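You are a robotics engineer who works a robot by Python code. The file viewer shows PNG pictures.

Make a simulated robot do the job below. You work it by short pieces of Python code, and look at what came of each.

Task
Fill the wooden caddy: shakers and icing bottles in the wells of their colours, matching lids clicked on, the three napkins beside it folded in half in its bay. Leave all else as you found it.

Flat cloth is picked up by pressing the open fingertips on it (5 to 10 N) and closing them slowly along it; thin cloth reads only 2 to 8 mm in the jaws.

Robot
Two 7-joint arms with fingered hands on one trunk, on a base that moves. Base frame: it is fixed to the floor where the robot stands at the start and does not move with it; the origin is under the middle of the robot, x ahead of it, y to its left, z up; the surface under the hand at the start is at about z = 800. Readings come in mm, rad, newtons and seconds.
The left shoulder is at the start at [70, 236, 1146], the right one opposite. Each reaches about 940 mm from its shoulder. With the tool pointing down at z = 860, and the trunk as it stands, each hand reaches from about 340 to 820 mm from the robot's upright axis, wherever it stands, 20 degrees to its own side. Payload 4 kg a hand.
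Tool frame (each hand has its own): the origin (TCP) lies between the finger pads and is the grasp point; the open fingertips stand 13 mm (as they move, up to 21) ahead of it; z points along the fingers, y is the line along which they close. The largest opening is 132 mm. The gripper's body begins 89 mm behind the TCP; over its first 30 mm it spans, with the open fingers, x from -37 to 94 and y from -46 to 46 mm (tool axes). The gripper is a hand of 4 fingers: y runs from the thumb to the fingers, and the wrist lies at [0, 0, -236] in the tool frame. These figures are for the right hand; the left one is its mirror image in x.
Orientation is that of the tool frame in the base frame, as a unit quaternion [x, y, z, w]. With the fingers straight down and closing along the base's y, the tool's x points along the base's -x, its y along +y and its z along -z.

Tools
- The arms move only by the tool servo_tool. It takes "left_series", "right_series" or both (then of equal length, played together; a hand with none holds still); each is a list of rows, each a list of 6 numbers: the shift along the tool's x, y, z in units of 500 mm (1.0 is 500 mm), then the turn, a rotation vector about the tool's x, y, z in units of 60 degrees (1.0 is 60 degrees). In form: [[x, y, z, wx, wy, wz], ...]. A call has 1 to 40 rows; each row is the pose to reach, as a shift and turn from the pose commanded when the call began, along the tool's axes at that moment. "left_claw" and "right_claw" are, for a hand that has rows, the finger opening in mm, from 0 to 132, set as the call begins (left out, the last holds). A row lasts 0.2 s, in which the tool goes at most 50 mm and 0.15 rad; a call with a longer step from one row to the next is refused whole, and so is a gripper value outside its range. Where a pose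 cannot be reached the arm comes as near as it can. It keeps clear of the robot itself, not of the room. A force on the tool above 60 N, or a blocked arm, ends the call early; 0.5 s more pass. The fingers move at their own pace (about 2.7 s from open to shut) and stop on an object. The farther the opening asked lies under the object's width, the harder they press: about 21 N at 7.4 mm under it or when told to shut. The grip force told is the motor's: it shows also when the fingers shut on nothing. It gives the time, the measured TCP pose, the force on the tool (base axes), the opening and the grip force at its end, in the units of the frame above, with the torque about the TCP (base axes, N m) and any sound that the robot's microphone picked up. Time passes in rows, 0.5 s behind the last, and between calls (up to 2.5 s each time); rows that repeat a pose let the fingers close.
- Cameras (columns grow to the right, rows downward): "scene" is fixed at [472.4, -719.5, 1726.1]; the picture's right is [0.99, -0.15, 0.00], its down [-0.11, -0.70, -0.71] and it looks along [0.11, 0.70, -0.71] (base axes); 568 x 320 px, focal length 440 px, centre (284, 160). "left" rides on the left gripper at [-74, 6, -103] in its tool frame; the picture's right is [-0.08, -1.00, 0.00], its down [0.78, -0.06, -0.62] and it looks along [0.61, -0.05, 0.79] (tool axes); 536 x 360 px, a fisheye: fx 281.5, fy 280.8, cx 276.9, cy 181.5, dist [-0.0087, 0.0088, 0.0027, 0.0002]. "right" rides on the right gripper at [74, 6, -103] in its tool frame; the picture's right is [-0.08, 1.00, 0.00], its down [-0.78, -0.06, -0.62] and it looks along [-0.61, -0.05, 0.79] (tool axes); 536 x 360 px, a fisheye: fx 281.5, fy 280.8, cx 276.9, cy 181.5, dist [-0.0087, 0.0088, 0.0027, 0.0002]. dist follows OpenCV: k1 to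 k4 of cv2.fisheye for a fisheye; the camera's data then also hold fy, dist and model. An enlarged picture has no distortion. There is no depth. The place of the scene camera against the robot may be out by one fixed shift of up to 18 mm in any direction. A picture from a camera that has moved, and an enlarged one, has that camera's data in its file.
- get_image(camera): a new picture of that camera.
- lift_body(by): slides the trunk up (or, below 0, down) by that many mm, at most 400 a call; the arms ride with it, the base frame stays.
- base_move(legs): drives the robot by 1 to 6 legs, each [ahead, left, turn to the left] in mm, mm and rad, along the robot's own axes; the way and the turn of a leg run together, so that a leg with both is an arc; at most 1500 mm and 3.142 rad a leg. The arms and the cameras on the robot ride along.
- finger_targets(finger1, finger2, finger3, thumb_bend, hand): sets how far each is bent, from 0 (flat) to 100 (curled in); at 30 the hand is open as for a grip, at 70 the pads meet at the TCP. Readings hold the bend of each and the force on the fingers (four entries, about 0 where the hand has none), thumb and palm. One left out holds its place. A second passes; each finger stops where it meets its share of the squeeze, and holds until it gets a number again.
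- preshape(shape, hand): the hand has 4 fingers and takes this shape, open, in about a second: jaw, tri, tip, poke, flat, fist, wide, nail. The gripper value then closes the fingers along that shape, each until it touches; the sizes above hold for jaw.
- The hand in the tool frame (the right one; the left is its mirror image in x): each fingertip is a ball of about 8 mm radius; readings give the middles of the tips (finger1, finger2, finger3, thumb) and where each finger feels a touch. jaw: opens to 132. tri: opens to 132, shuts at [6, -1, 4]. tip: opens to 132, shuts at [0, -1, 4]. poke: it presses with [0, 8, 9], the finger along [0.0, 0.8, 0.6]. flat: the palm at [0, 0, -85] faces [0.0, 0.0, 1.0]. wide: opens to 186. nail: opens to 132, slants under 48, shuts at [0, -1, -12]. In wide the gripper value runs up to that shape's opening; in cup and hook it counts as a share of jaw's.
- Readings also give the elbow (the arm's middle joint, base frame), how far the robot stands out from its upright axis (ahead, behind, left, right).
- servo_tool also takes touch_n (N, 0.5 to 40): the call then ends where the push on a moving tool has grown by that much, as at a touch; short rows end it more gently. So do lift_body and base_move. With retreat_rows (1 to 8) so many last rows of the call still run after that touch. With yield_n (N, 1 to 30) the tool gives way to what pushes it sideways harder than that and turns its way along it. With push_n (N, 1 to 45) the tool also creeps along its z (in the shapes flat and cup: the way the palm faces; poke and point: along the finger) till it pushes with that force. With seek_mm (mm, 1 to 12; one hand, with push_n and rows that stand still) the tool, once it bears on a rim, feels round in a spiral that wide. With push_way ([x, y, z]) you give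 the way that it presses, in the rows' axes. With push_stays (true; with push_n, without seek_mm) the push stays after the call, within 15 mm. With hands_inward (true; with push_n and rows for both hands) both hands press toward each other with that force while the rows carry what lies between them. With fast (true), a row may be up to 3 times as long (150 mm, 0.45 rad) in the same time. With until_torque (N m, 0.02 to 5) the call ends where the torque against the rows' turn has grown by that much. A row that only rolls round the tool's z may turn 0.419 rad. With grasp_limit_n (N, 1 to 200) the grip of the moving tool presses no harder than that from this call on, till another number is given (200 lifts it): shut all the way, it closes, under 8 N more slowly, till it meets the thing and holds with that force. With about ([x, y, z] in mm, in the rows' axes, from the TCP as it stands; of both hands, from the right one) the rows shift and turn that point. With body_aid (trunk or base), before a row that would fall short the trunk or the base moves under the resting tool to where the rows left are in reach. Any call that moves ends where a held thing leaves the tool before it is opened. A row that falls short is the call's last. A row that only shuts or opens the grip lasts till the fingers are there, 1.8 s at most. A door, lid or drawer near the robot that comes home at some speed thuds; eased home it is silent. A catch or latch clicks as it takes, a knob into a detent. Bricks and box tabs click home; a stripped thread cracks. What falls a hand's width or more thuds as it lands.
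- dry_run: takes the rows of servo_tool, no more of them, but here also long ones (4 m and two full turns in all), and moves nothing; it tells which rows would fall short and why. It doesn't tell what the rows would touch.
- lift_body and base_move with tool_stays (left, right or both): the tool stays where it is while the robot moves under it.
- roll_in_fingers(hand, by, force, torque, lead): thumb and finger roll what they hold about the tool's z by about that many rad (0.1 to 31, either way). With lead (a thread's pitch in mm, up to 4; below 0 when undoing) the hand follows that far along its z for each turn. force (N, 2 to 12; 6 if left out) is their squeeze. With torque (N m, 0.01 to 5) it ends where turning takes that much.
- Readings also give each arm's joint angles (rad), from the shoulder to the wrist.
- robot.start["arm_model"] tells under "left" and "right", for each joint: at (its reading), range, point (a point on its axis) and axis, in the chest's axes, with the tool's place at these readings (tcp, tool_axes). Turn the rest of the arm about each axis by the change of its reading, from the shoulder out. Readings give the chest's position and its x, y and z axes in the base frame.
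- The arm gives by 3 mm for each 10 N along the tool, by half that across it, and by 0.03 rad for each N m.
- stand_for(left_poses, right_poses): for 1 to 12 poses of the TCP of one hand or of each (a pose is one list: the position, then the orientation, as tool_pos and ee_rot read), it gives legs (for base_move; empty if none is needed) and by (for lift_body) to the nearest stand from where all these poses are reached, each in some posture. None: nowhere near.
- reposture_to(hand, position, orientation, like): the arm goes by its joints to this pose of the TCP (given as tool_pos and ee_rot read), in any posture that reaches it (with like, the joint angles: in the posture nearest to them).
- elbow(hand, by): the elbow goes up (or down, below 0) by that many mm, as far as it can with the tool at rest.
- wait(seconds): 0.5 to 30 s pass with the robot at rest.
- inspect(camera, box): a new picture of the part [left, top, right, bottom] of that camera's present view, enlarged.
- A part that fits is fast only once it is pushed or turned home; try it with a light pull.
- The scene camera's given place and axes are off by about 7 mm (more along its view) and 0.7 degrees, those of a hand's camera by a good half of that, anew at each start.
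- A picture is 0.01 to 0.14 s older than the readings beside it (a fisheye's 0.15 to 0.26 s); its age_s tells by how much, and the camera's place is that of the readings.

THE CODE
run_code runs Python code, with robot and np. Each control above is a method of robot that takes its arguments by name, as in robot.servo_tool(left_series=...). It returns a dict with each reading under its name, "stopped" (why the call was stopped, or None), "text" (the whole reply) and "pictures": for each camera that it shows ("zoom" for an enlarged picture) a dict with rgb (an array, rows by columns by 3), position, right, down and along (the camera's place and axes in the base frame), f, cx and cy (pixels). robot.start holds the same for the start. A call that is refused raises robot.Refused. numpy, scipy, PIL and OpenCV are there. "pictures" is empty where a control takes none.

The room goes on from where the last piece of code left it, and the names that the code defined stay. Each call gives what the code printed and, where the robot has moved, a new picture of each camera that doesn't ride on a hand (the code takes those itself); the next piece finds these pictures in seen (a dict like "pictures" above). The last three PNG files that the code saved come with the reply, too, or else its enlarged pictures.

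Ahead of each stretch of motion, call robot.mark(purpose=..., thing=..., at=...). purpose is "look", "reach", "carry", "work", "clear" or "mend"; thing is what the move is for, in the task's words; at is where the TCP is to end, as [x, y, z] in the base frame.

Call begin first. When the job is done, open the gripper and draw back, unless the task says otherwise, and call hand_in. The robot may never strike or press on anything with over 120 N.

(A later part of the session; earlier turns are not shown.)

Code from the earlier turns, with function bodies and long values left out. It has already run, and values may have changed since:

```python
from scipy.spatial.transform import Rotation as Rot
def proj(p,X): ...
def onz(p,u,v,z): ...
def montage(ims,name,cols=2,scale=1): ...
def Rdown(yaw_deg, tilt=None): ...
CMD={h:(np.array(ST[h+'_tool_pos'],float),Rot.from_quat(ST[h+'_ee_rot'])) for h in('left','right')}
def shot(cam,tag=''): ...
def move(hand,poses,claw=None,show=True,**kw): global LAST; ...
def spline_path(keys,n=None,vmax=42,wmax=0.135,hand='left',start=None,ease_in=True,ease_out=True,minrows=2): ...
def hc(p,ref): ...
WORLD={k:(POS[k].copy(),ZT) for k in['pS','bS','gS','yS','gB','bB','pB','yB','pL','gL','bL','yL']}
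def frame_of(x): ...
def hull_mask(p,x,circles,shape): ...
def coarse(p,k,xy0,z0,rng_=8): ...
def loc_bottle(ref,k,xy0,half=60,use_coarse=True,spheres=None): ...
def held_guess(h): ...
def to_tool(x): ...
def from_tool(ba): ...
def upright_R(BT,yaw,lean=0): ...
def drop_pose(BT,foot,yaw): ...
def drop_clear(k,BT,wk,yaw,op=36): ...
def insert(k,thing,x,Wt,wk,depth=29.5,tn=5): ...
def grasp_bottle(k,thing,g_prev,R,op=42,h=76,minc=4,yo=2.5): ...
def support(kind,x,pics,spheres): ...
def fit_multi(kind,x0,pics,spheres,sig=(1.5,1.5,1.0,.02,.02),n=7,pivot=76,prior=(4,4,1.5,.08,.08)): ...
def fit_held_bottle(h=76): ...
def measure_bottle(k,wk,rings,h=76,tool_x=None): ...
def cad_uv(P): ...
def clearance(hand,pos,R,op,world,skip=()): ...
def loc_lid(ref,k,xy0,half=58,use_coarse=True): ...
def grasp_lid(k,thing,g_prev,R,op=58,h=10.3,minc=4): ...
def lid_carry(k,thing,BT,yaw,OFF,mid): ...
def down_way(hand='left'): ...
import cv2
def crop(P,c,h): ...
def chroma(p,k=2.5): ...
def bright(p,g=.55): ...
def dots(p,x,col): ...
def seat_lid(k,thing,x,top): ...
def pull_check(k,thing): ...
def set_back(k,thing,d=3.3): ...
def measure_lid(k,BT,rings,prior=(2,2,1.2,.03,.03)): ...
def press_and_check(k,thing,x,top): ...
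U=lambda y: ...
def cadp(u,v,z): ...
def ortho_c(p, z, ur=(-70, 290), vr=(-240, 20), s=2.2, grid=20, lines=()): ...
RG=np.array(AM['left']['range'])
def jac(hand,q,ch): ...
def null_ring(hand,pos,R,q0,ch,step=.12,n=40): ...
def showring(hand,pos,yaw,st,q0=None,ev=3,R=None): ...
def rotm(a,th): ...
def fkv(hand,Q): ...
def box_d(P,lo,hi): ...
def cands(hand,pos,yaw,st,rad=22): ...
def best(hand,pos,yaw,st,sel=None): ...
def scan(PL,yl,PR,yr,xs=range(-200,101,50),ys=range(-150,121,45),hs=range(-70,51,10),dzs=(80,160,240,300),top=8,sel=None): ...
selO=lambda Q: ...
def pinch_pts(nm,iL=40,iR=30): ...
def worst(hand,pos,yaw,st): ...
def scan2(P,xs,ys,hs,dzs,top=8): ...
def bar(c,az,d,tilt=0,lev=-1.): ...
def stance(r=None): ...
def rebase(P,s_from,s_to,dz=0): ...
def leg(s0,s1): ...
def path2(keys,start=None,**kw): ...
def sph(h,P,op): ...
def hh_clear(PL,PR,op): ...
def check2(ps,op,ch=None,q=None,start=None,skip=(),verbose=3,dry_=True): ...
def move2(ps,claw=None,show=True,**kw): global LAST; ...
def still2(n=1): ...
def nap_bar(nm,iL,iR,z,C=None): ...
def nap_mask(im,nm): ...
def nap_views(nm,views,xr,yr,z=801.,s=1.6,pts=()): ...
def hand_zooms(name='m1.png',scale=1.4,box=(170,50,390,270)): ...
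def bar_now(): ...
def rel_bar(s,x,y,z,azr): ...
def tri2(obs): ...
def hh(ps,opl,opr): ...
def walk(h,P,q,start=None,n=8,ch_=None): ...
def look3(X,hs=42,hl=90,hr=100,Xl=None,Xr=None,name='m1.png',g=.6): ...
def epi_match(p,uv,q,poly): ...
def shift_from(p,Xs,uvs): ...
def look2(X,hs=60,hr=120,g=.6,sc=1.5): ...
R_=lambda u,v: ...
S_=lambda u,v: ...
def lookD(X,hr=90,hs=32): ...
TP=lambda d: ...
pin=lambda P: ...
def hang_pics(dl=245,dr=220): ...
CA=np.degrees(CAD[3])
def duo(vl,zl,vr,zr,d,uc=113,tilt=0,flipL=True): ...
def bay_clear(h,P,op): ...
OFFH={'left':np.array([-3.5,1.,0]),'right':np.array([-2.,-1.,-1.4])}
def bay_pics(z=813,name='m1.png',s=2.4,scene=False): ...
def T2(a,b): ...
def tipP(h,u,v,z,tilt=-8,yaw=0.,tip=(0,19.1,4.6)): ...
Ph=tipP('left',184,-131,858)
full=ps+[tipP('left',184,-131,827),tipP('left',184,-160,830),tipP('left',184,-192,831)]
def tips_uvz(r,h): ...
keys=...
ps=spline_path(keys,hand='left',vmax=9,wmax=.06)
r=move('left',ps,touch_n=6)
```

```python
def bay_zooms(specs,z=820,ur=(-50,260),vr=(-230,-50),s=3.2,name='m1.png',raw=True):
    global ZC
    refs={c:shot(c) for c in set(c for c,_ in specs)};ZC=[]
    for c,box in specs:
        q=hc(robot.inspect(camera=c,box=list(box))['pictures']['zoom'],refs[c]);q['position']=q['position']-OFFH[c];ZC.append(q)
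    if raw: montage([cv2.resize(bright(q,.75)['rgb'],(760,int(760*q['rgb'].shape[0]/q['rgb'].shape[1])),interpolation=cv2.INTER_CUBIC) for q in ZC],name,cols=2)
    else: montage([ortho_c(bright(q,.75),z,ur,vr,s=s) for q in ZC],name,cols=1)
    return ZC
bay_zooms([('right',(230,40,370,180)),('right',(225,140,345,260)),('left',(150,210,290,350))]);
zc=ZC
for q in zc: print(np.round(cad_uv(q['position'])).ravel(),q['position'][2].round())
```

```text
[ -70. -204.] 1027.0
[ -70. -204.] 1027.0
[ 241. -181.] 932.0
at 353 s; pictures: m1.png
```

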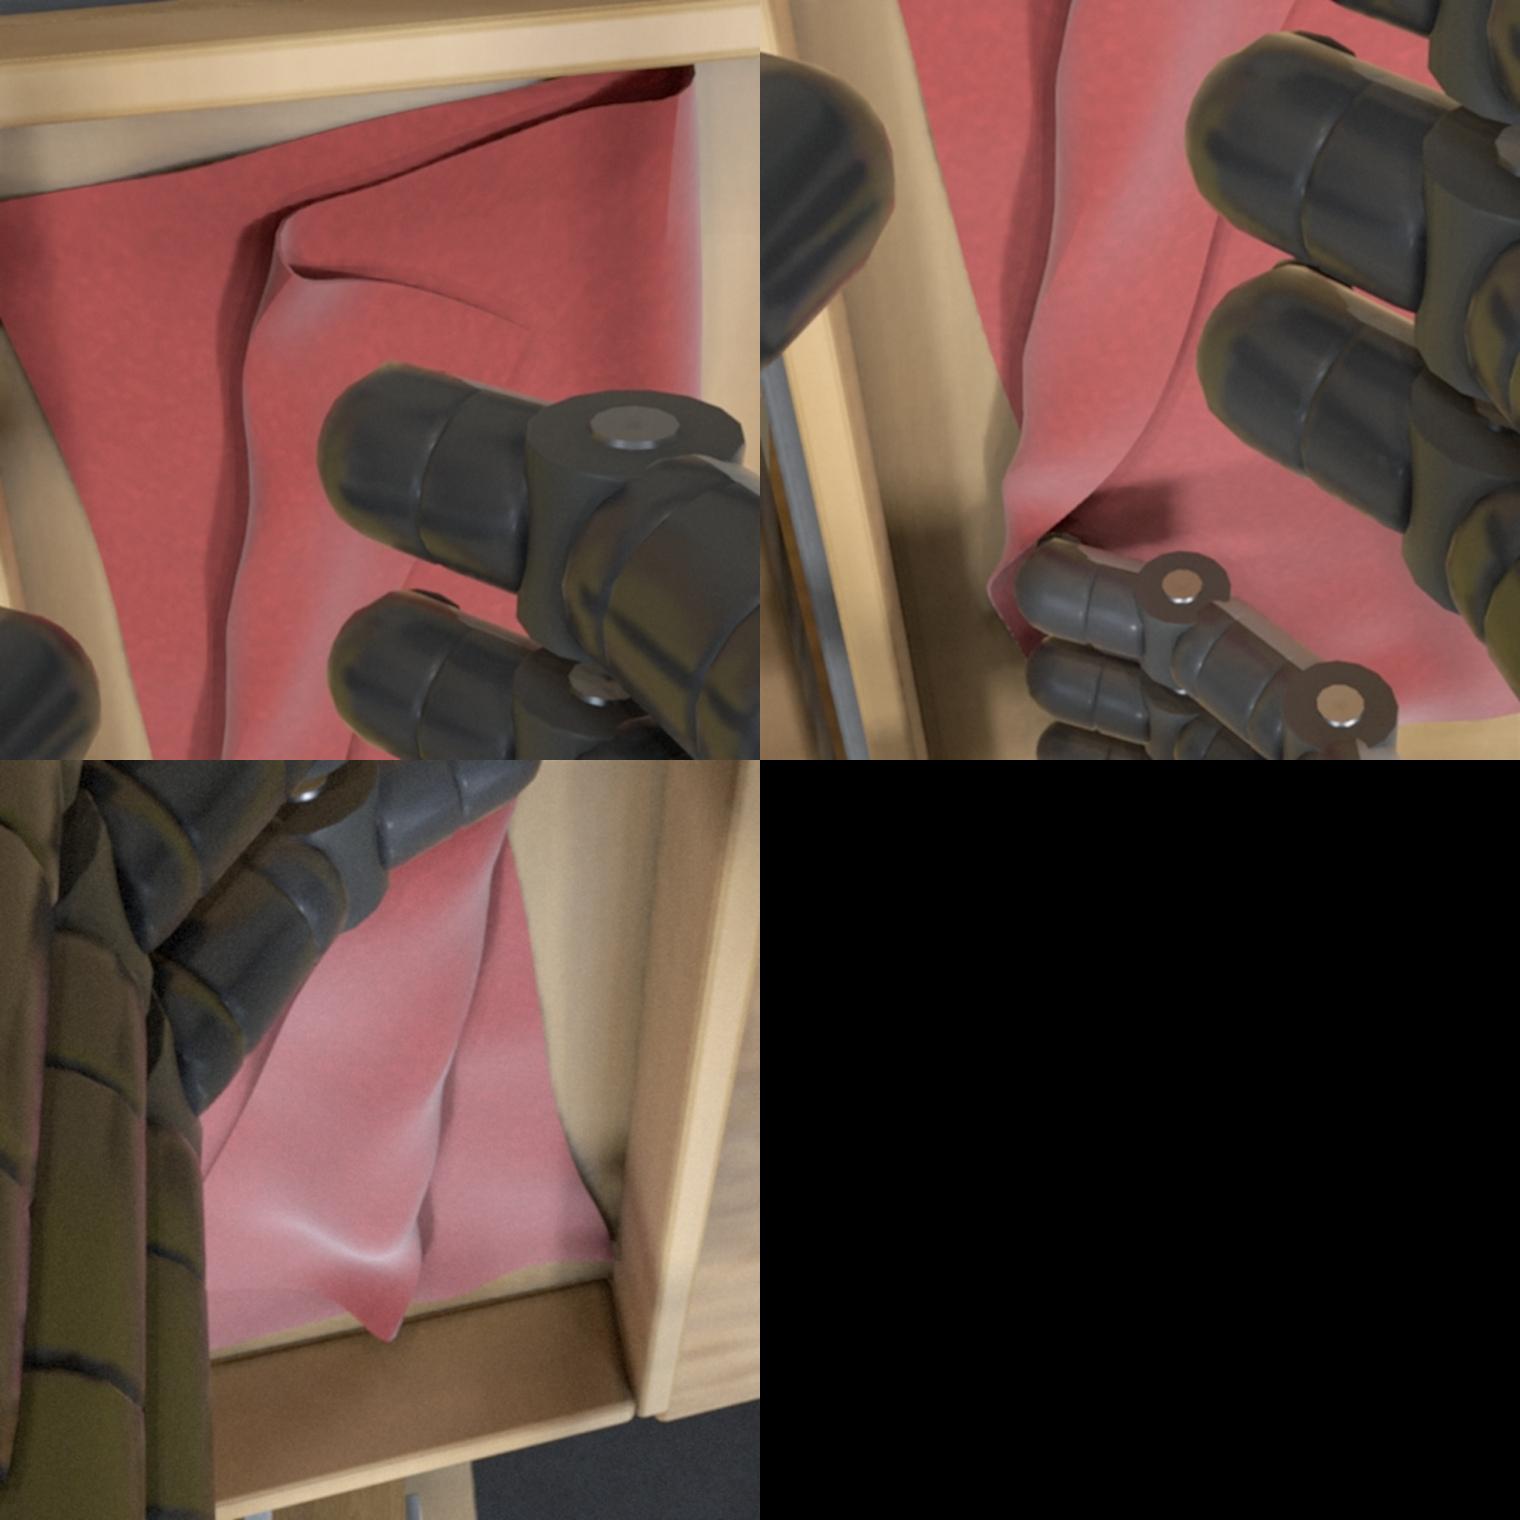

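```python
def onuv(i,pts,zs_=(818,826,834),k=536/760):
    for zz in zs_: print('  ',zz,[tuple(np.round(np.ravel(cad_uv(np.ravel(onz(ZC[i],u*k,v*k,zz))))).astype(int).tolist()) for u,v in pts])
print('edge');onuv(1,[(260,570),(300,525),(350,475),(400,400),(435,300),(458,215),(538,5)])
print('hem');onuv(1,[(245,550),(245,480),(263,400),(278,300),(297,200),(300,60)])
print('edge0');onuv(0,[(528,328),(415,562),(350,755)])
print('hem0');onuv(0,[(285,215),(290,272),(245,380),(250,500),(228,640)])
print('edgeL');onuv(2,[(335,175),(275,275),(235,370),(207,412)])
print('hemL');onuv(2,[(505,75),(480,190),(445,320),(420,440),(390,578)])
```

```text
edge
   818 [(158, -197), (148, -189), (138, -179), (122, -170), (102, -164), (86, -160), (50, -148)]
   826 [(149, -197), (140, -189), (130, -180), (115, -172), (95, -165), (80, -162), (46, -150)]
   834 [(140, -197), (131, -190), (122, -181), (107, -173), (89, -167), (74, -163), (41, -152)]
hem
   818 [(152, -199), (135, -197), (118, -193), (97, -189), (79, -185), (55, -183)]
   826 [(144, -199), (127, -198), (111, -193), (91, -190), (73, -185), (50, -184)]
   834 [(135, -199), (119, -198), (103, -194), (84, -190), (67, -186), (45, -184)]
edge0
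   818 [(8, -130), (49, -148), (91, -161)]
   826 [(5, -133), (44, -150), (85, -162)]
   834 [(2, -136), (40, -153), (79, -164)]
hem0
   818 [(-14, -170), (-5, -169), (12, -177), (33, -178), (60, -183)]
   826 [(-16, -171), (-7, -171), (8, -179), (29, -179), (55, -184)]
   834 [(-18, -173), (-10, -172), (5, -180), (25, -180), (50, -185)]
edgeL
   818 [(98, -170), (76, -159), (52, -150), (41, -143)]
   826 [(108, -171), (88, -160), (65, -152), (55, -146)]
   834 [(118, -172), (99, -162), (78, -154), (69, -149)]
hemL
   818 [(115, -195), (90, -191), (56, -184), (17, -178), (-39, -168)]
   826 [(124, -194), (100, -190), (69, -184), (33, -178), (-20, -169)]
   834 [(132, -193), (111, -189), (82, -183), (49, -178), (0, -170)]
at 353 s; pictures: none, as the robot has not moved
```

```python
Rr=CMD['right'][1];pr=cadp(-62,-205,935)+OFFH['right']
kl=[tipP('left',158,-168,833,-14,-12),tipP('left',132,-146,830,-14,-26)]
pl=spline_path(kl,hand='left',vmax=18,wmax=.11);prr=spline_path([(pr,Rr)],n=len(pl),hand='right')
ps={'left':pl,'right':prr};check2(ps,22,skip=('caddy',),verbose=0)
for P in [tipP('left',100,-190,829,-14,-10),tipP('left',70,-135,827,-14,-26),tipP('left',40,-190,829,-14,-10),tipP('left',20,-190,829,-14,0)]: print(round(hh_clear(P,(pr,Rr),22),1),end=' ')
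print(prr[-1][0])
```

```text
left ik err 0.1 elbow-wall 247 joint margin [1.43 0.66 0.38 0.86 0.68 1.87 1.56] clear (np.float64(59.598070057043785), 'gL')
right ik err 0.1 elbow-wall 753 joint margin [1.2  0.85 0.4  0.46 0.47 1.9  2.47] clear (np.float64(137.82286406980168), 'pL')
rows 6 hand-hand 76.2
dry: every row is in reach
70.7 66.9 10.9 -11.1 [ 246.27 -418.65  933.6 ]
at 353 s; pictures: scene
```

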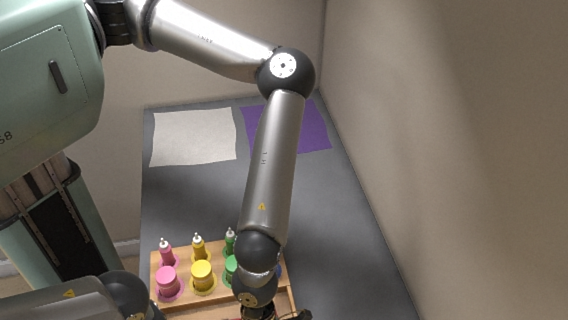

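```python
pr=cadp(-88,-205,945)+OFFH['right']
prr=spline_path([(pr,Rr)],n=len(pl),hand='right');ps={'left':pl,'right':prr};check2(ps,22,skip=('caddy',),verbose=0)
robot.mark(purpose='work',thing='turn out the hem of the red napkin',at=[float(x) for x in pl[-1][0]])
r=move2(ps)
print(tips_uvz(r,'left'))
bay_pics(822)
```

```text
left ik err 0.1 elbow-wall 247 joint margin [1.43 0.66 0.38 0.86 0.68 1.87 1.56] clear (np.float64(59.598070057043785), 'gL')
right ik err 0.3 elbow-wall 755 joint margin [1.17 0.86 0.39 0.38 0.45 1.9  2.47] clear (np.float64(138.01933129361814), 'pL')
rows 6 hand-hand 79.0
dry: every row is in reach
t=354.4 stop=None
 left pos=[ 427.4 -361.4  839.3] yaw=-22.5 zax=[-0.095, -0.222, -0.97] F=[ 0.8  0.5 -0.8] M=[-0.1   0.15 -0.01] op=102.6 grip=0.1 q=[ 1.53  0.3  -2.18  1.67 -0.71 -0.13 -1.44]
 right pos=[ 220.4 -421.1  943.5] yaw=4.9 zax=[-0.013, 0.155, -0.988] F=[-0.5  0.5 -0.1] M=[-0.1  -0.04  0.02] op=22.4 grip=0.2 q=[ 1.8   0.69 -2.17  2.15 -1.01  0.04  0.52]
  left joints allow a turn about the tool's z of: [1.745, -4.887]
  right joints allow a turn about the tool's z of: [2.443, -3.491]
  stops so far: 1, the hardest at 60 N
[[ 151.5 -155.5  829.6]
 [ 131.2 -145.4  830.2]
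 [ 111.2 -136.   830. ]
 [  84.1 -242.6  870.2]]
at 354 s; pictures: scene, m1.png
```

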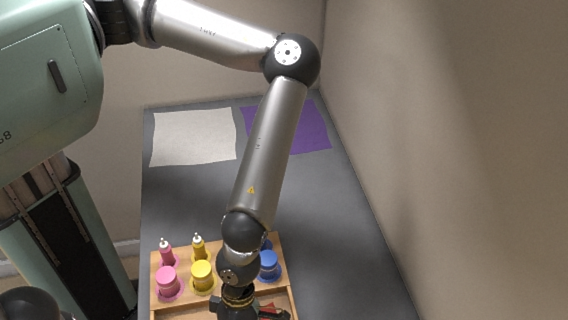

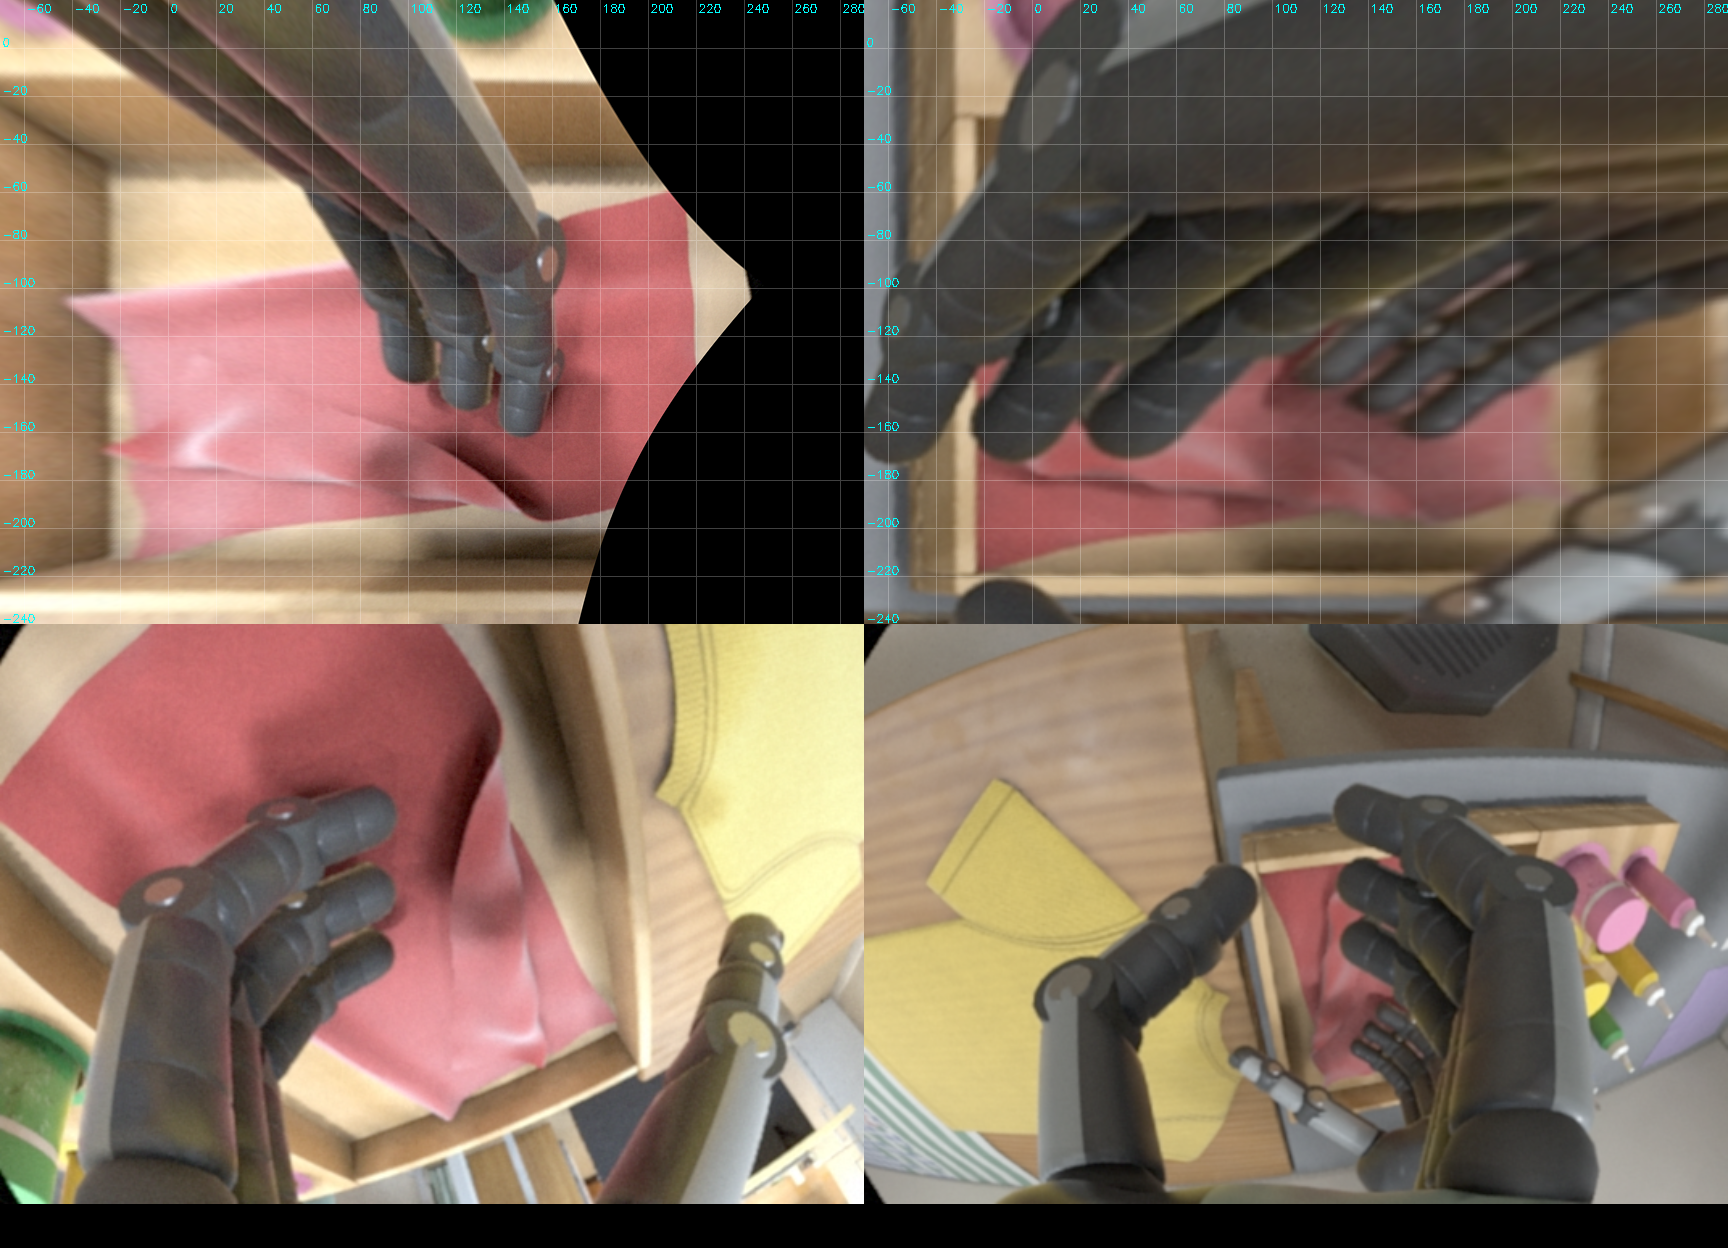

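```python
keys=[tipP('left',126,-157,825.3,-14,-27),tipP('left',118,-173,826,-14,-26),tipP('left',107,-186,830.5,-14,-16),tipP('left',96,-199,829,-14,-3)]
ps=spline_path(keys,hand='left',vmax=8,wmax=.07)
print(len(ps));check2({'left':ps,'right':[CMD['right']]*len(ps)},22,skip=('caddy',),verbose=0)
robot.mark(purpose='work',thing='turn out the hem of the red napkin',at=[float(x) for x in ps[-1][0]])
r=move('left',ps,touch_n=6)
print(r['left_bend'],r['left_finger forces']);print(tips_uvz(r,'left'))
bay_pics(820)
```

```text
11
left ik err 0.1 elbow-wall 249 joint margin [1.45 0.54 0.39 0.87 0.62 1.79 1.54] clear (np.float64(61.238146317901766), 'gL')
right ik err 0.0 elbow-wall 836 joint margin [1.17 1.09 0.39 0.38 0.45 1.96 2.49] clear (np.float64(168.46201545358355), 'pL')
rows 11 hand-hand 91.1
dry: every row is in reach
t=357.8 stop=None
 left pos=[ 400.9 -418.5  838.8] yaw=0.4 zax=[-0.003, -0.236, -0.972] F=[-0.9 -0.4  0.5] M=[ 0.06 -0.16  0.03] op=99.0 grip=0.0 q=[ 1.45  0.14 -2.05  1.52 -0.86 -0.22 -1.02]
  left joints allow a turn about the tool's z of: [2.269, -4.538]
  stops so far: 1, the hardest at 60 N
[63.0, 63.0, 63.0, 30.0] [0.0, 0.0, 0.0, 0.0, 0.1, 0.1]
[[ 117.1 -200.4  829.1]
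 [  94.6 -199.   829.8]
 [  72.5 -198.1  829.6]
 [  90.3 -304.6  866.5]]
at 358 s; pictures: scene, m1.png
```

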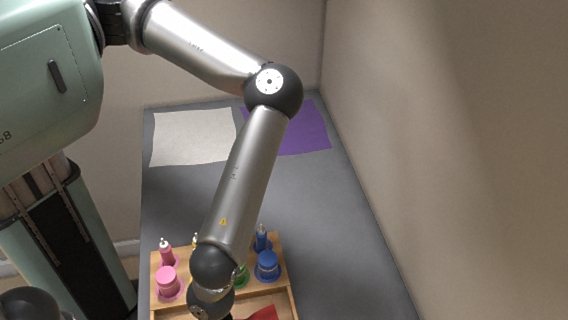

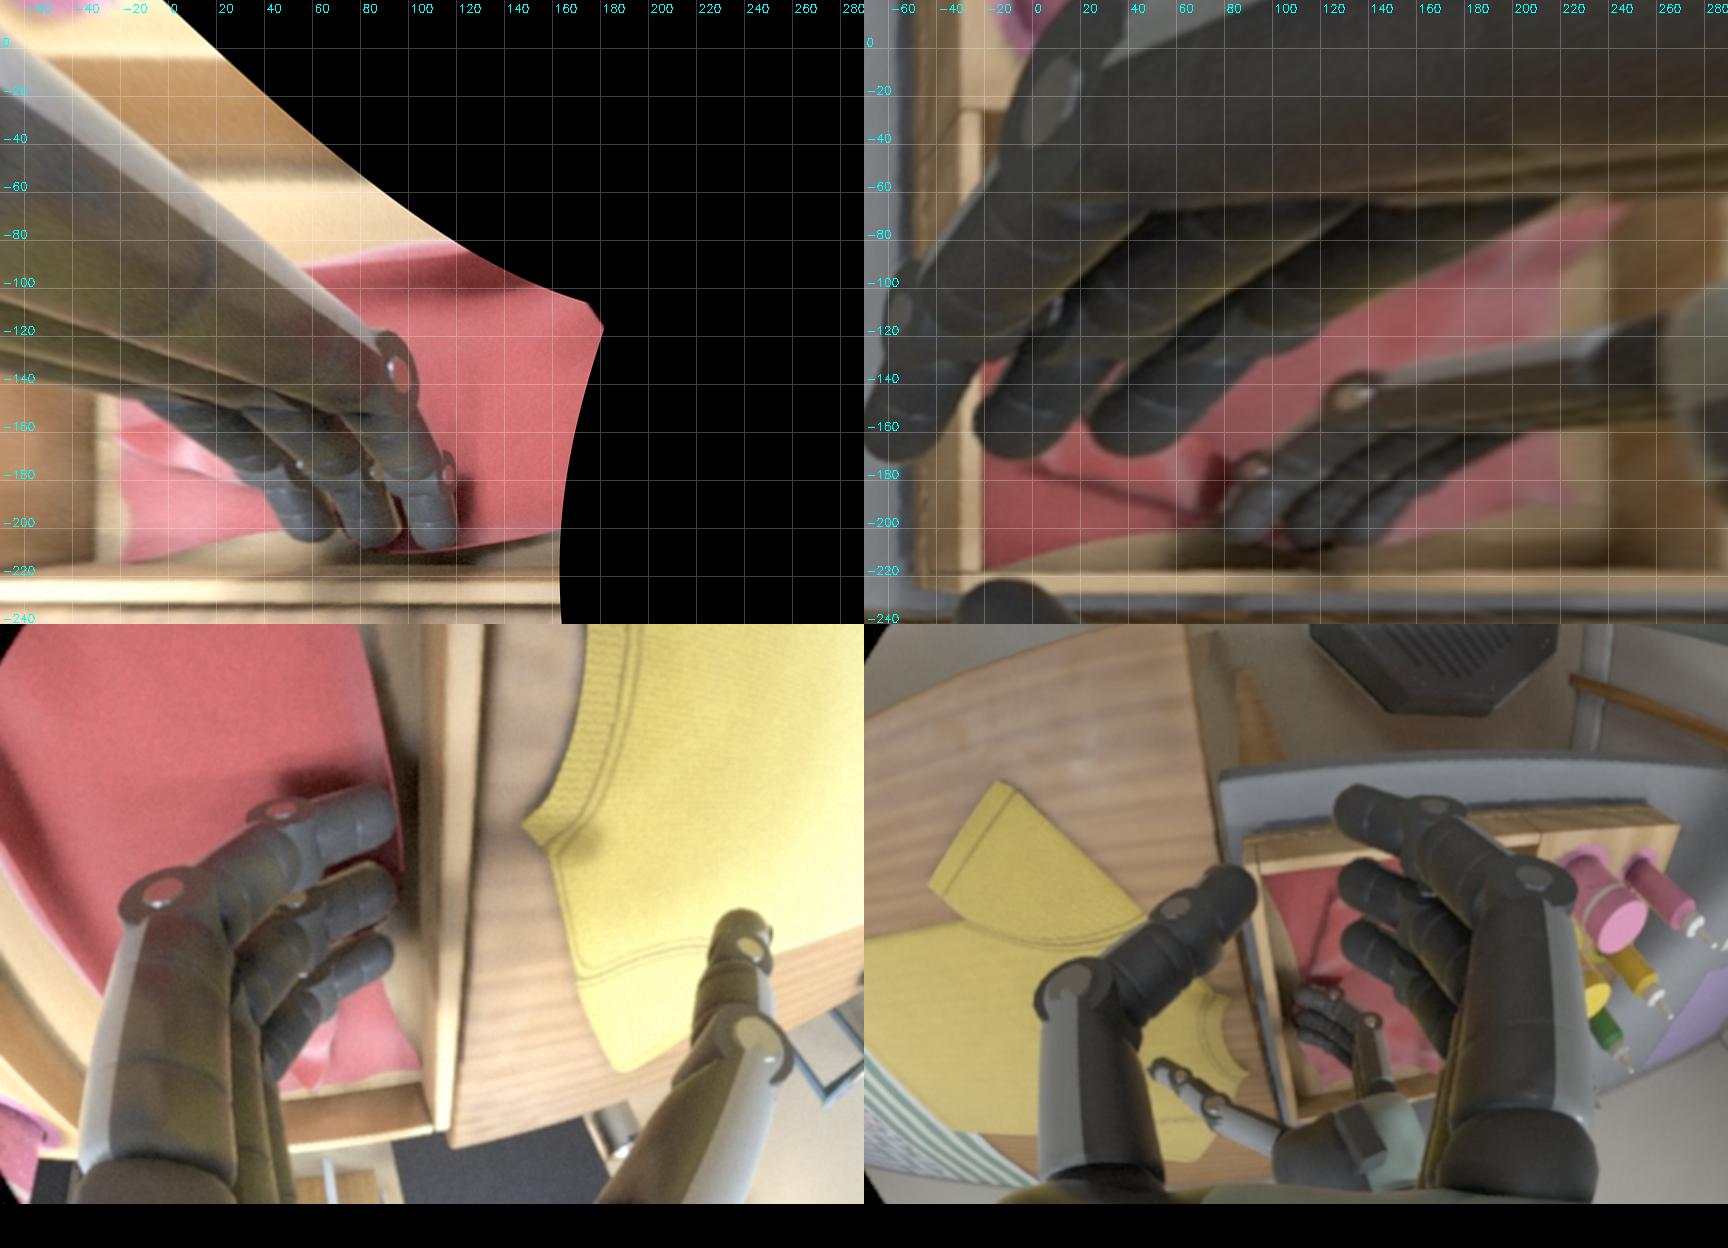

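```python
bay_zooms([('right',(240,140,340,240)),('left',(160,220,270,330))]);
for q in ZC: print(np.round(cad_uv(q['position'])).ravel(),q['position'][2].round())
```

```text
[-164. -216.] 1051.0
[ 167. -194.] 933.0
at 358 s; pictures: m1.png
```

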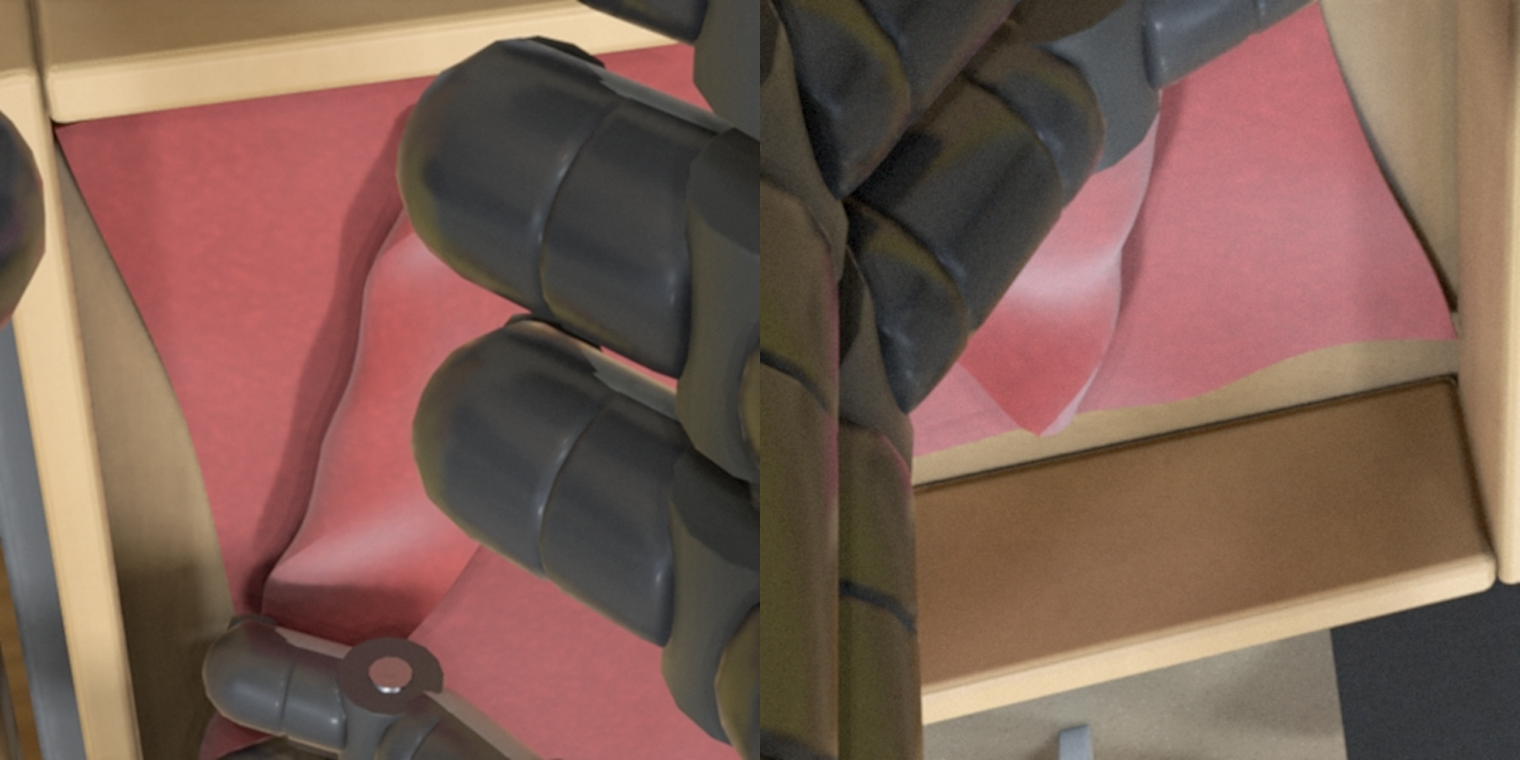

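```python
keys=[tipP('left',98,-192,839,-14,-8),tipP('left',100,-168,842,-14,-25),tipP('left',92,-146,834,-14,-40)]
ps=spline_path(keys,hand='left',vmax=16,wmax=.12)
print(len(ps));check2({'left':ps,'right':[CMD['right']]*len(ps)},22,skip=('caddy',),verbose=0)
robot.mark(purpose='work',thing='turn out the hem of the red napkin',at=[float(x) for x in ps[-1][0]])
r=move('left',ps)
print(r['left_bend'],r['left_finger forces']);print(tips_uvz(r,'left'))
bay_pics(820)
```

```text
7
left ik err 0.1 elbow-wall 260 joint margin [1.43 0.56 0.38 0.83 0.62 1.8  1.4 ] clear (np.float64(64.19613003628496), 'yL')
right ik err 0.0 elbow-wall 836 joint margin [1.17 1.09 0.39 0.38 0.45 1.96 2.49] clear (np.float64(168.46201545358355), 'pL')
rows 7 hand-hand 92.5
dry: every row is in reach
t=359.9 stop=None
 left pos=[ 383.6 -361.8  843.3] yaw=-36.5 zax=[-0.153, -0.19, -0.97] F=[ 0.6  0.4 -0.2] M=[-0.07  0.09  0.  ] op=103.0 grip=0.0 q=[ 1.55  0.23 -2.19  1.7  -0.7  -0.09 -1.59]
  left joints allow a turn about the tool's z of: [1.571, -5.061]
  stops so far: 1, the hardest at 60 N
[63.0, 63.0, 63.0, 23.0] [0.0, 0.0, 0.1, 0.0, 0.1, 0.0]
[[ 108.2 -160.   833.4]
 [  91.  -145.4  834.2]
 [  73.9 -131.4  834.1]
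 [  21.7 -229.4  874.6]]
at 360 s; pictures: scene, m1.png
```

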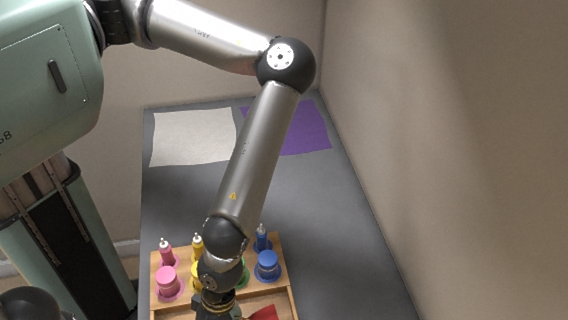

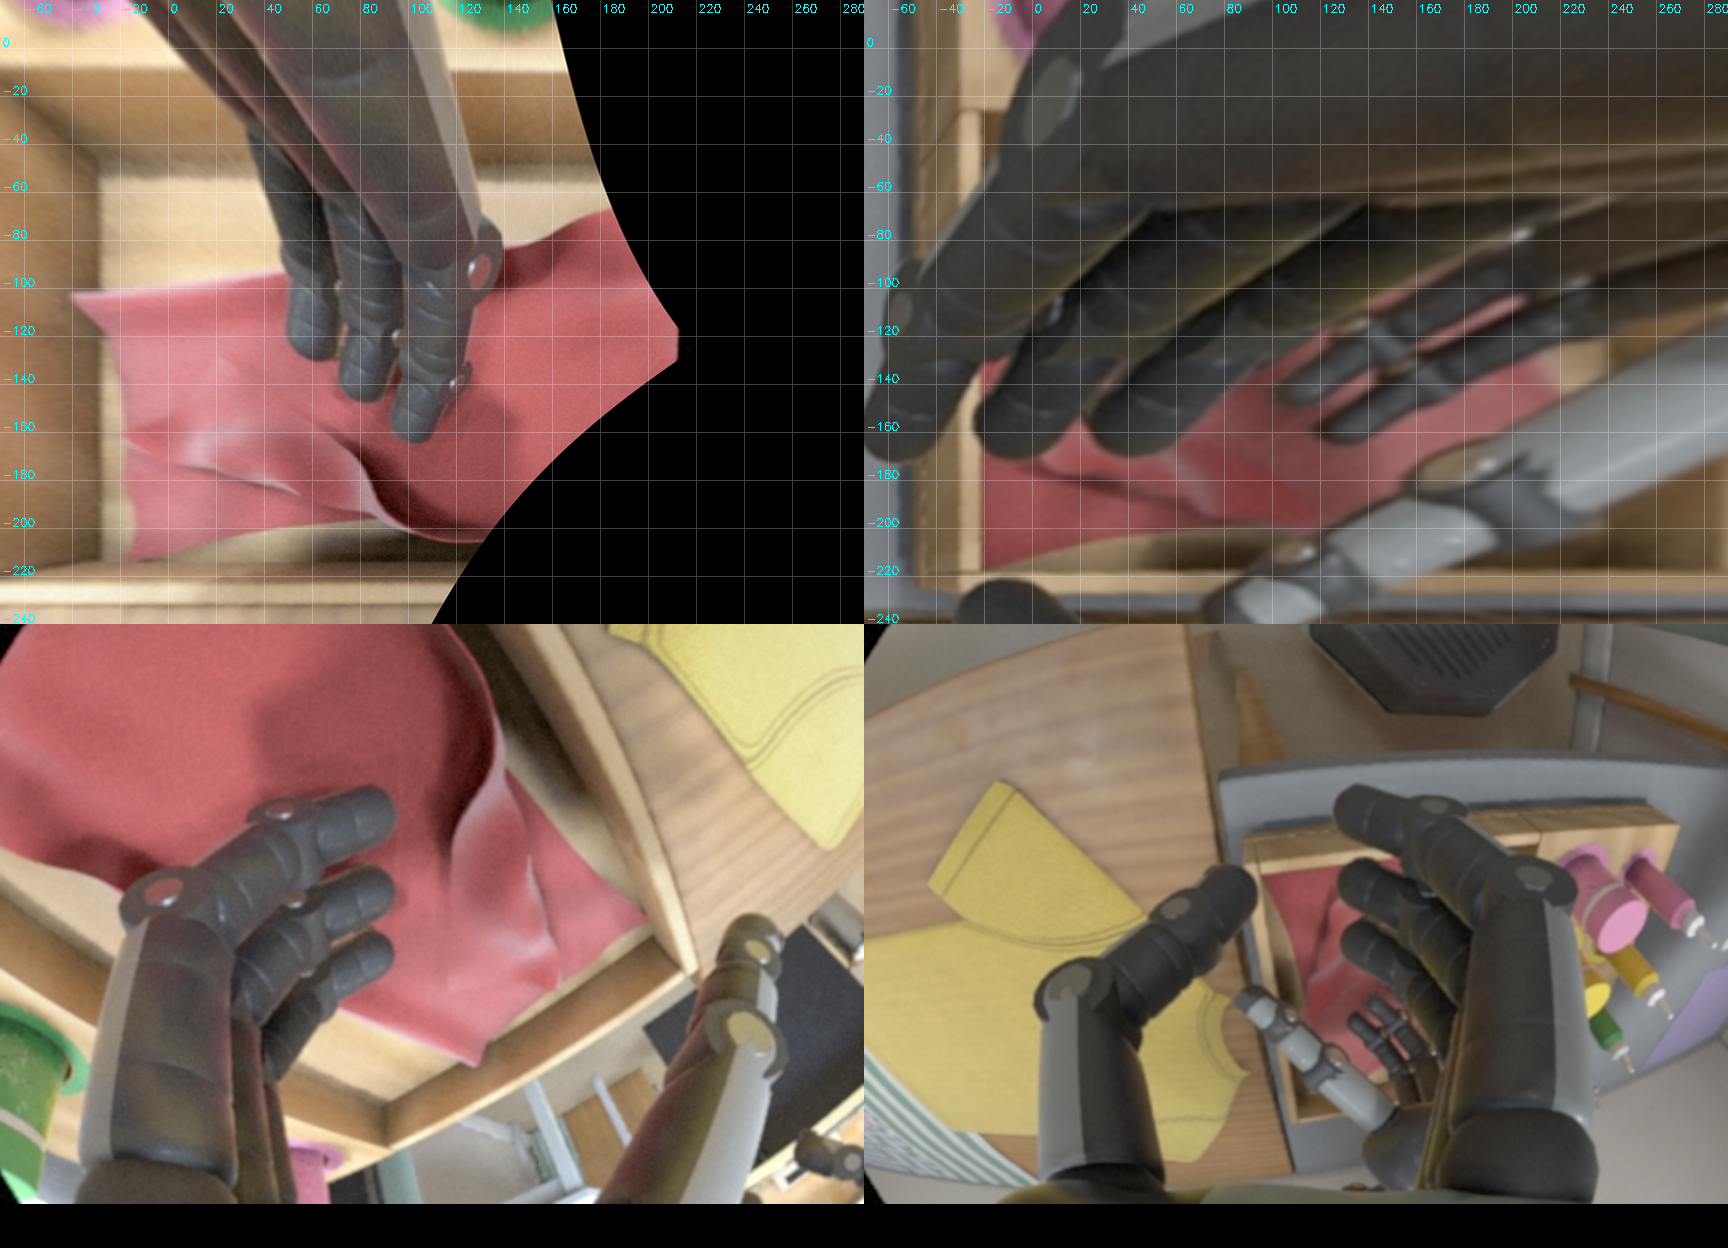

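```python
ps=spline_path([tipP('left',88,-161,824,-14,-44)],hand='left',vmax=8,wmax=.12)
r=move('left',ps)
print(r['left_bend'],r['left_finger forces']);print(tips_uvz(r,'left'))
bay_zooms([('right',(240,140,360,260)),('left',(200,60,380,240))]);
```

```text
t=361.1 stop=None
 left pos=[ 379.3 -376.6  833.8] yaw=-40.3 zax=[-0.159, -0.18, -0.971] F=[ 0.6  0.4 -0.2] M=[-0.07  0.11 -0.01] op=103.0 grip=0.0 q=[ 1.53  0.18 -2.2   1.62 -0.69 -0.04 -1.67]
  left joints allow a turn about the tool's z of: [1.571, -5.061]
  stops so far: 1, the hardest at 60 N
[63.0, 63.0, 63.0, 24.0] [0.0, 0.0, 0.1, 0.0, 0.0, 0.0]
[[ 102.9 -176.4  824.1]
 [  86.7 -160.6  824.7]
 [  70.5 -145.6  824.5]
 [  11.9 -239.2  866. ]]
at 361 s; pictures: scene, m1.png
```

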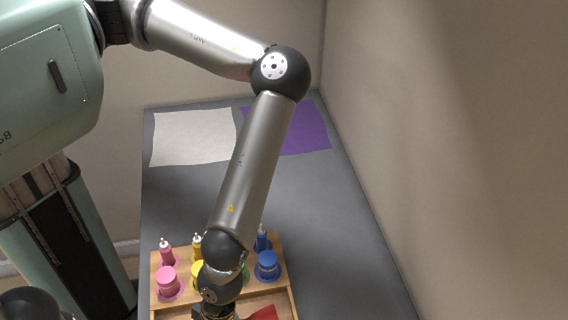

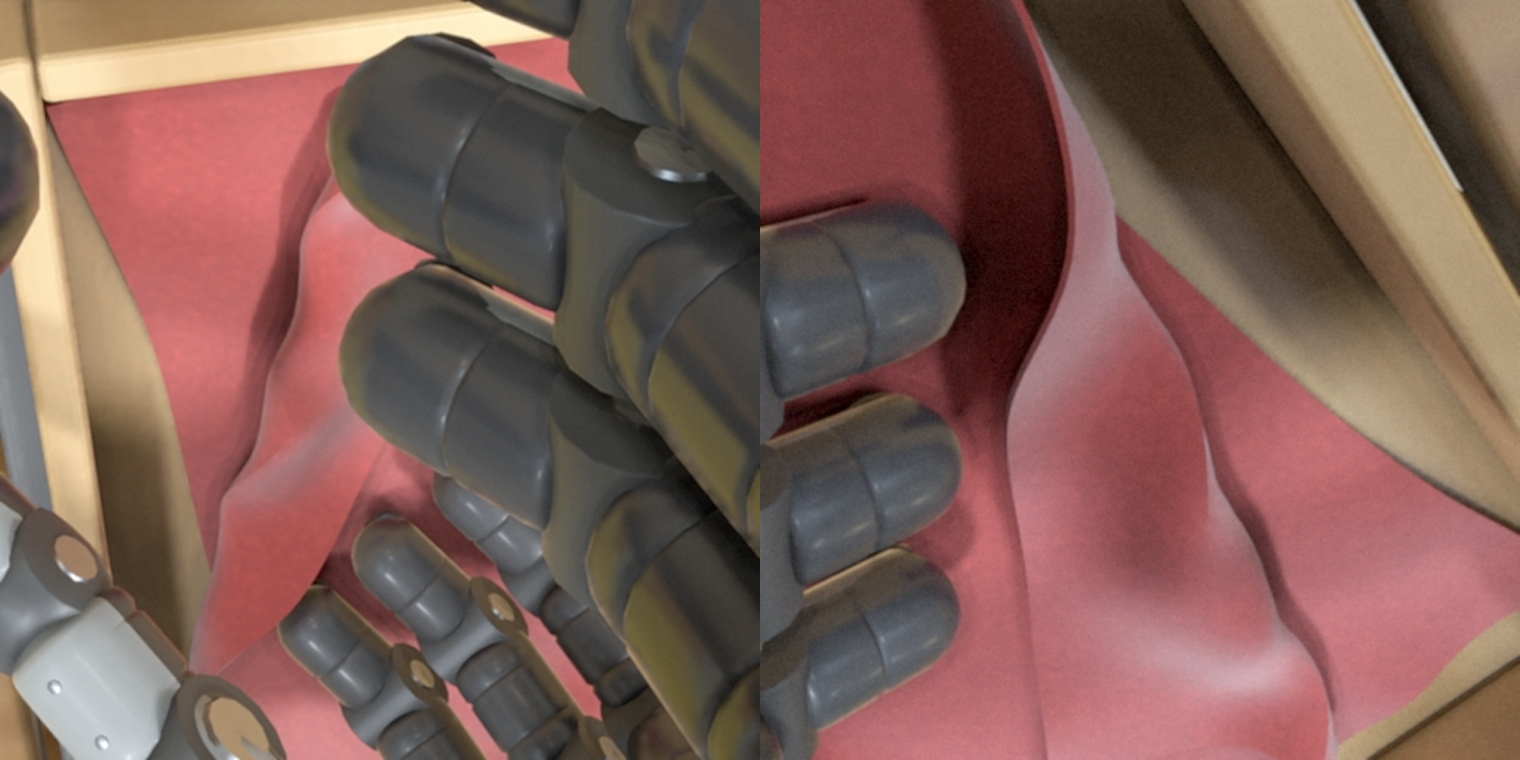

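```python
def edge_h(iA,ptsA,iB,polyB,k=536/760,zr=(812,850)):
    B=np.array(polyB,float)*k;out=[]
    for u,v in ptsA:
        best=None
        for z in np.arange(*zr,.25):
            X=np.ravel(onz(ZC[iA],u*k,v*k,z));q=proj(ZC[iB],X)[0]
            d=min(np.linalg.norm(q-(a+np.clip((q-a)@(b-a)/((b-a)@(b-a)),0,1)*(b-a))) for a,b in zip(B[:-1],B[1:]))
            if best is None or d<best[0]: best=(d,X)
        out.append([*np.ravel(cad_uv(best[1])),best[1][2],best[0]])
    return np.round(out,1)
print(edge_h(1,[(290,70),(308,170),(310,240),(290,310),(270,355),(252,400),(250,470),(265,580),(283,740)],0,[(385,445),(350,510),(315,580),(280,622),(220,670)]))
k=536/760
for a,b in [((152,260),(310,618)),((148,450),(384,548)),((148,603),(463,505))]:
    X,e=tri2([(ZC[1],(a[0]*k,a[1]*k)),(ZC[0],(b[0]*k,b[1]*k))]);print(np.ravel(cad_uv(X)).round(1),X[2].round(1),e)
print(RG)
```

```text
[[ 109.3 -202.   831.5   10.4]
 [ 103.1 -197.6  835.5    0.1]
 [  98.1 -193.6  836.2    0.3]
 [  93.6 -187.4  835.5    0. ]
 [  89.8 -182.1  833.     0.1]
 [  84.3 -176.   828.5    0.1]
 [  73.  -167.2  822.2    0.2]
 [  61.  -158.1  826.2   20.9]
 [  52.5 -149.1  842.8   73.6]]
[ 103.4 -179.5] 826.9 [0.1, 0.1]
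[  87.1 -163.4] 826.3 [0.6, 0.6]
[  73.6 -149. ] 830.7 [0.5, 0.5]
[[-1.15  2.97]
 [-0.4   2.57]
 [-2.57  2.57]
 [ 0.03  2.51]
 [-1.47  1.47]
 [-2.01  2.01]
 [-3.    3.  ]]
at 361 s; pictures: none, as the robot has not moved
```

```python
f1=(-22.5,19.1,5.2)
keys=[tipP('left',u,v,z,-14,y,tip=f1) for u,v,z,y in [(92,-161,823,-55),(80,-173,822.7,-68),(69,-188,823,-70),(63,-198,823.5,-48),(58,-203,825.5,-22),(56,-202,828,0)]]
ps=spline_path(keys,hand='left',vmax=9,wmax=.12)
print(len(ps));check2({'left':ps,'right':[CMD['right']]*len(ps)},22,skip=('caddy',),verbose=0)
print('hh open',round(min(hh_clear(P,CMD['right'],132) for P in ps),1))
for P in ps[::2]:
    T=P[1].apply(np.array(r['left_fingertips']))+P[0]-OFFH['left'];u,v=cad_uv(T);print(np.column_stack([u,v,T[:,2]]).round().tolist())
```

```text
19
left ik err 0.1 elbow-wall 269 joint margin [1.4  0.44 0.29 0.86 0.54 1.7  0.97] clear (np.float64(66.12927039294817), 'yS')
right ik err 0.0 elbow-wall 836 joint margin [1.17 1.09 0.39 0.38 0.45 1.96 2.49] clear (np.float64(168.46201545358355), 'pL')
rows 19 hand-hand 29.1
dry: every row is in reach
hh open 36.3
[[103.0, -173.0, 823.0], [87.0, -157.0, 824.0], [71.0, -142.0, 824.0], [10.0, -234.0, 865.0]]
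[[95.0, -161.0, 823.0], [82.0, -143.0, 824.0], [68.0, -126.0, 823.0], [-4.0, -210.0, 865.0]]
[[83.0, -170.0, 823.0], [73.0, -149.0, 823.0], [64.0, -130.0, 823.0], [-25.0, -195.0, 865.0]]
[[71.0, -184.0, 823.0], [63.0, -163.0, 823.0], [55.0, -143.0, 823.0], [-38.0, -201.0, 865.0]]
[[66.0, -193.0, 823.0], [55.0, -174.0, 824.0], [43.0, -155.0, 823.0], [-39.0, -228.0, 865.0]]
[[63.0, -198.0, 824.0], [48.0, -182.0, 824.0], [32.0, -166.0, 824.0], [-32.0, -256.0, 865.0]]
[[60.0, -202.0, 824.0], [42.0, -189.0, 825.0], [23.0, -177.0, 825.0], [-19.0, -279.0, 866.0]]
[[58.0, -203.0, 826.0], [37.0, -195.0, 826.0], [16.0, -187.0, 826.0], [-2.0, -296.0, 868.0]]
[[56.0, -203.0, 827.0], [34.0, -200.0, 828.0], [12.0, -197.0, 827.0], [20.0, -307.0, 869.0]]
[[56.0, -202.0, 828.0], [33.0, -202.0, 829.0], [11.0, -202.0, 828.0], [34.0, -310.0, 870.0]]
at 361 s; pictures: scene
```

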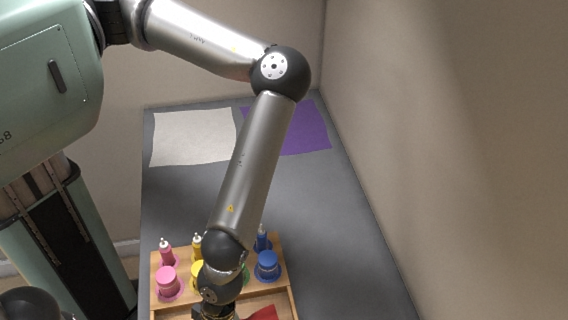

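```python
robot.mark(purpose='work',thing='turn out the corner of the red napkin',at=[float(x) for x in ps[-1][0]])
r=move('left',ps[:8])
print(r['left_bend'],r['left_finger forces']);print(tips_uvz(r,'left'))
bay_zooms([('right',(240,130,360,250)),('left',(190,60,390,260))]);
```

```text
t=363.2 stop=None
 left pos=[ 346.6 -381.2  833.7] yaw=-63.1 zax=[-0.219, -0.103, -0.97] F=[ 1.5  1.  -0.8] M=[-0.14  0.27  0.01] op=104.0 grip=0.2 q=[ 1.53  0.09 -2.2   1.55 -0.72  0.08 -2.  ]
  left joints allow a turn about the tool's z of: [1.222, -5.411]
  stops so far: 1, the hardest at 60 N
[63.0, 63.0, 63.0, 22.0] [0.1, 0.0, 0.1, 0.0, 0.1, 0.0]
[[  66.5 -189.7  823.9]
 [  57.8 -168.9  824.6]
 [  48.7 -148.7  824.5]
 [ -42.3 -212.6  865.3]]
at 363 s; pictures: scene, m1.png
```

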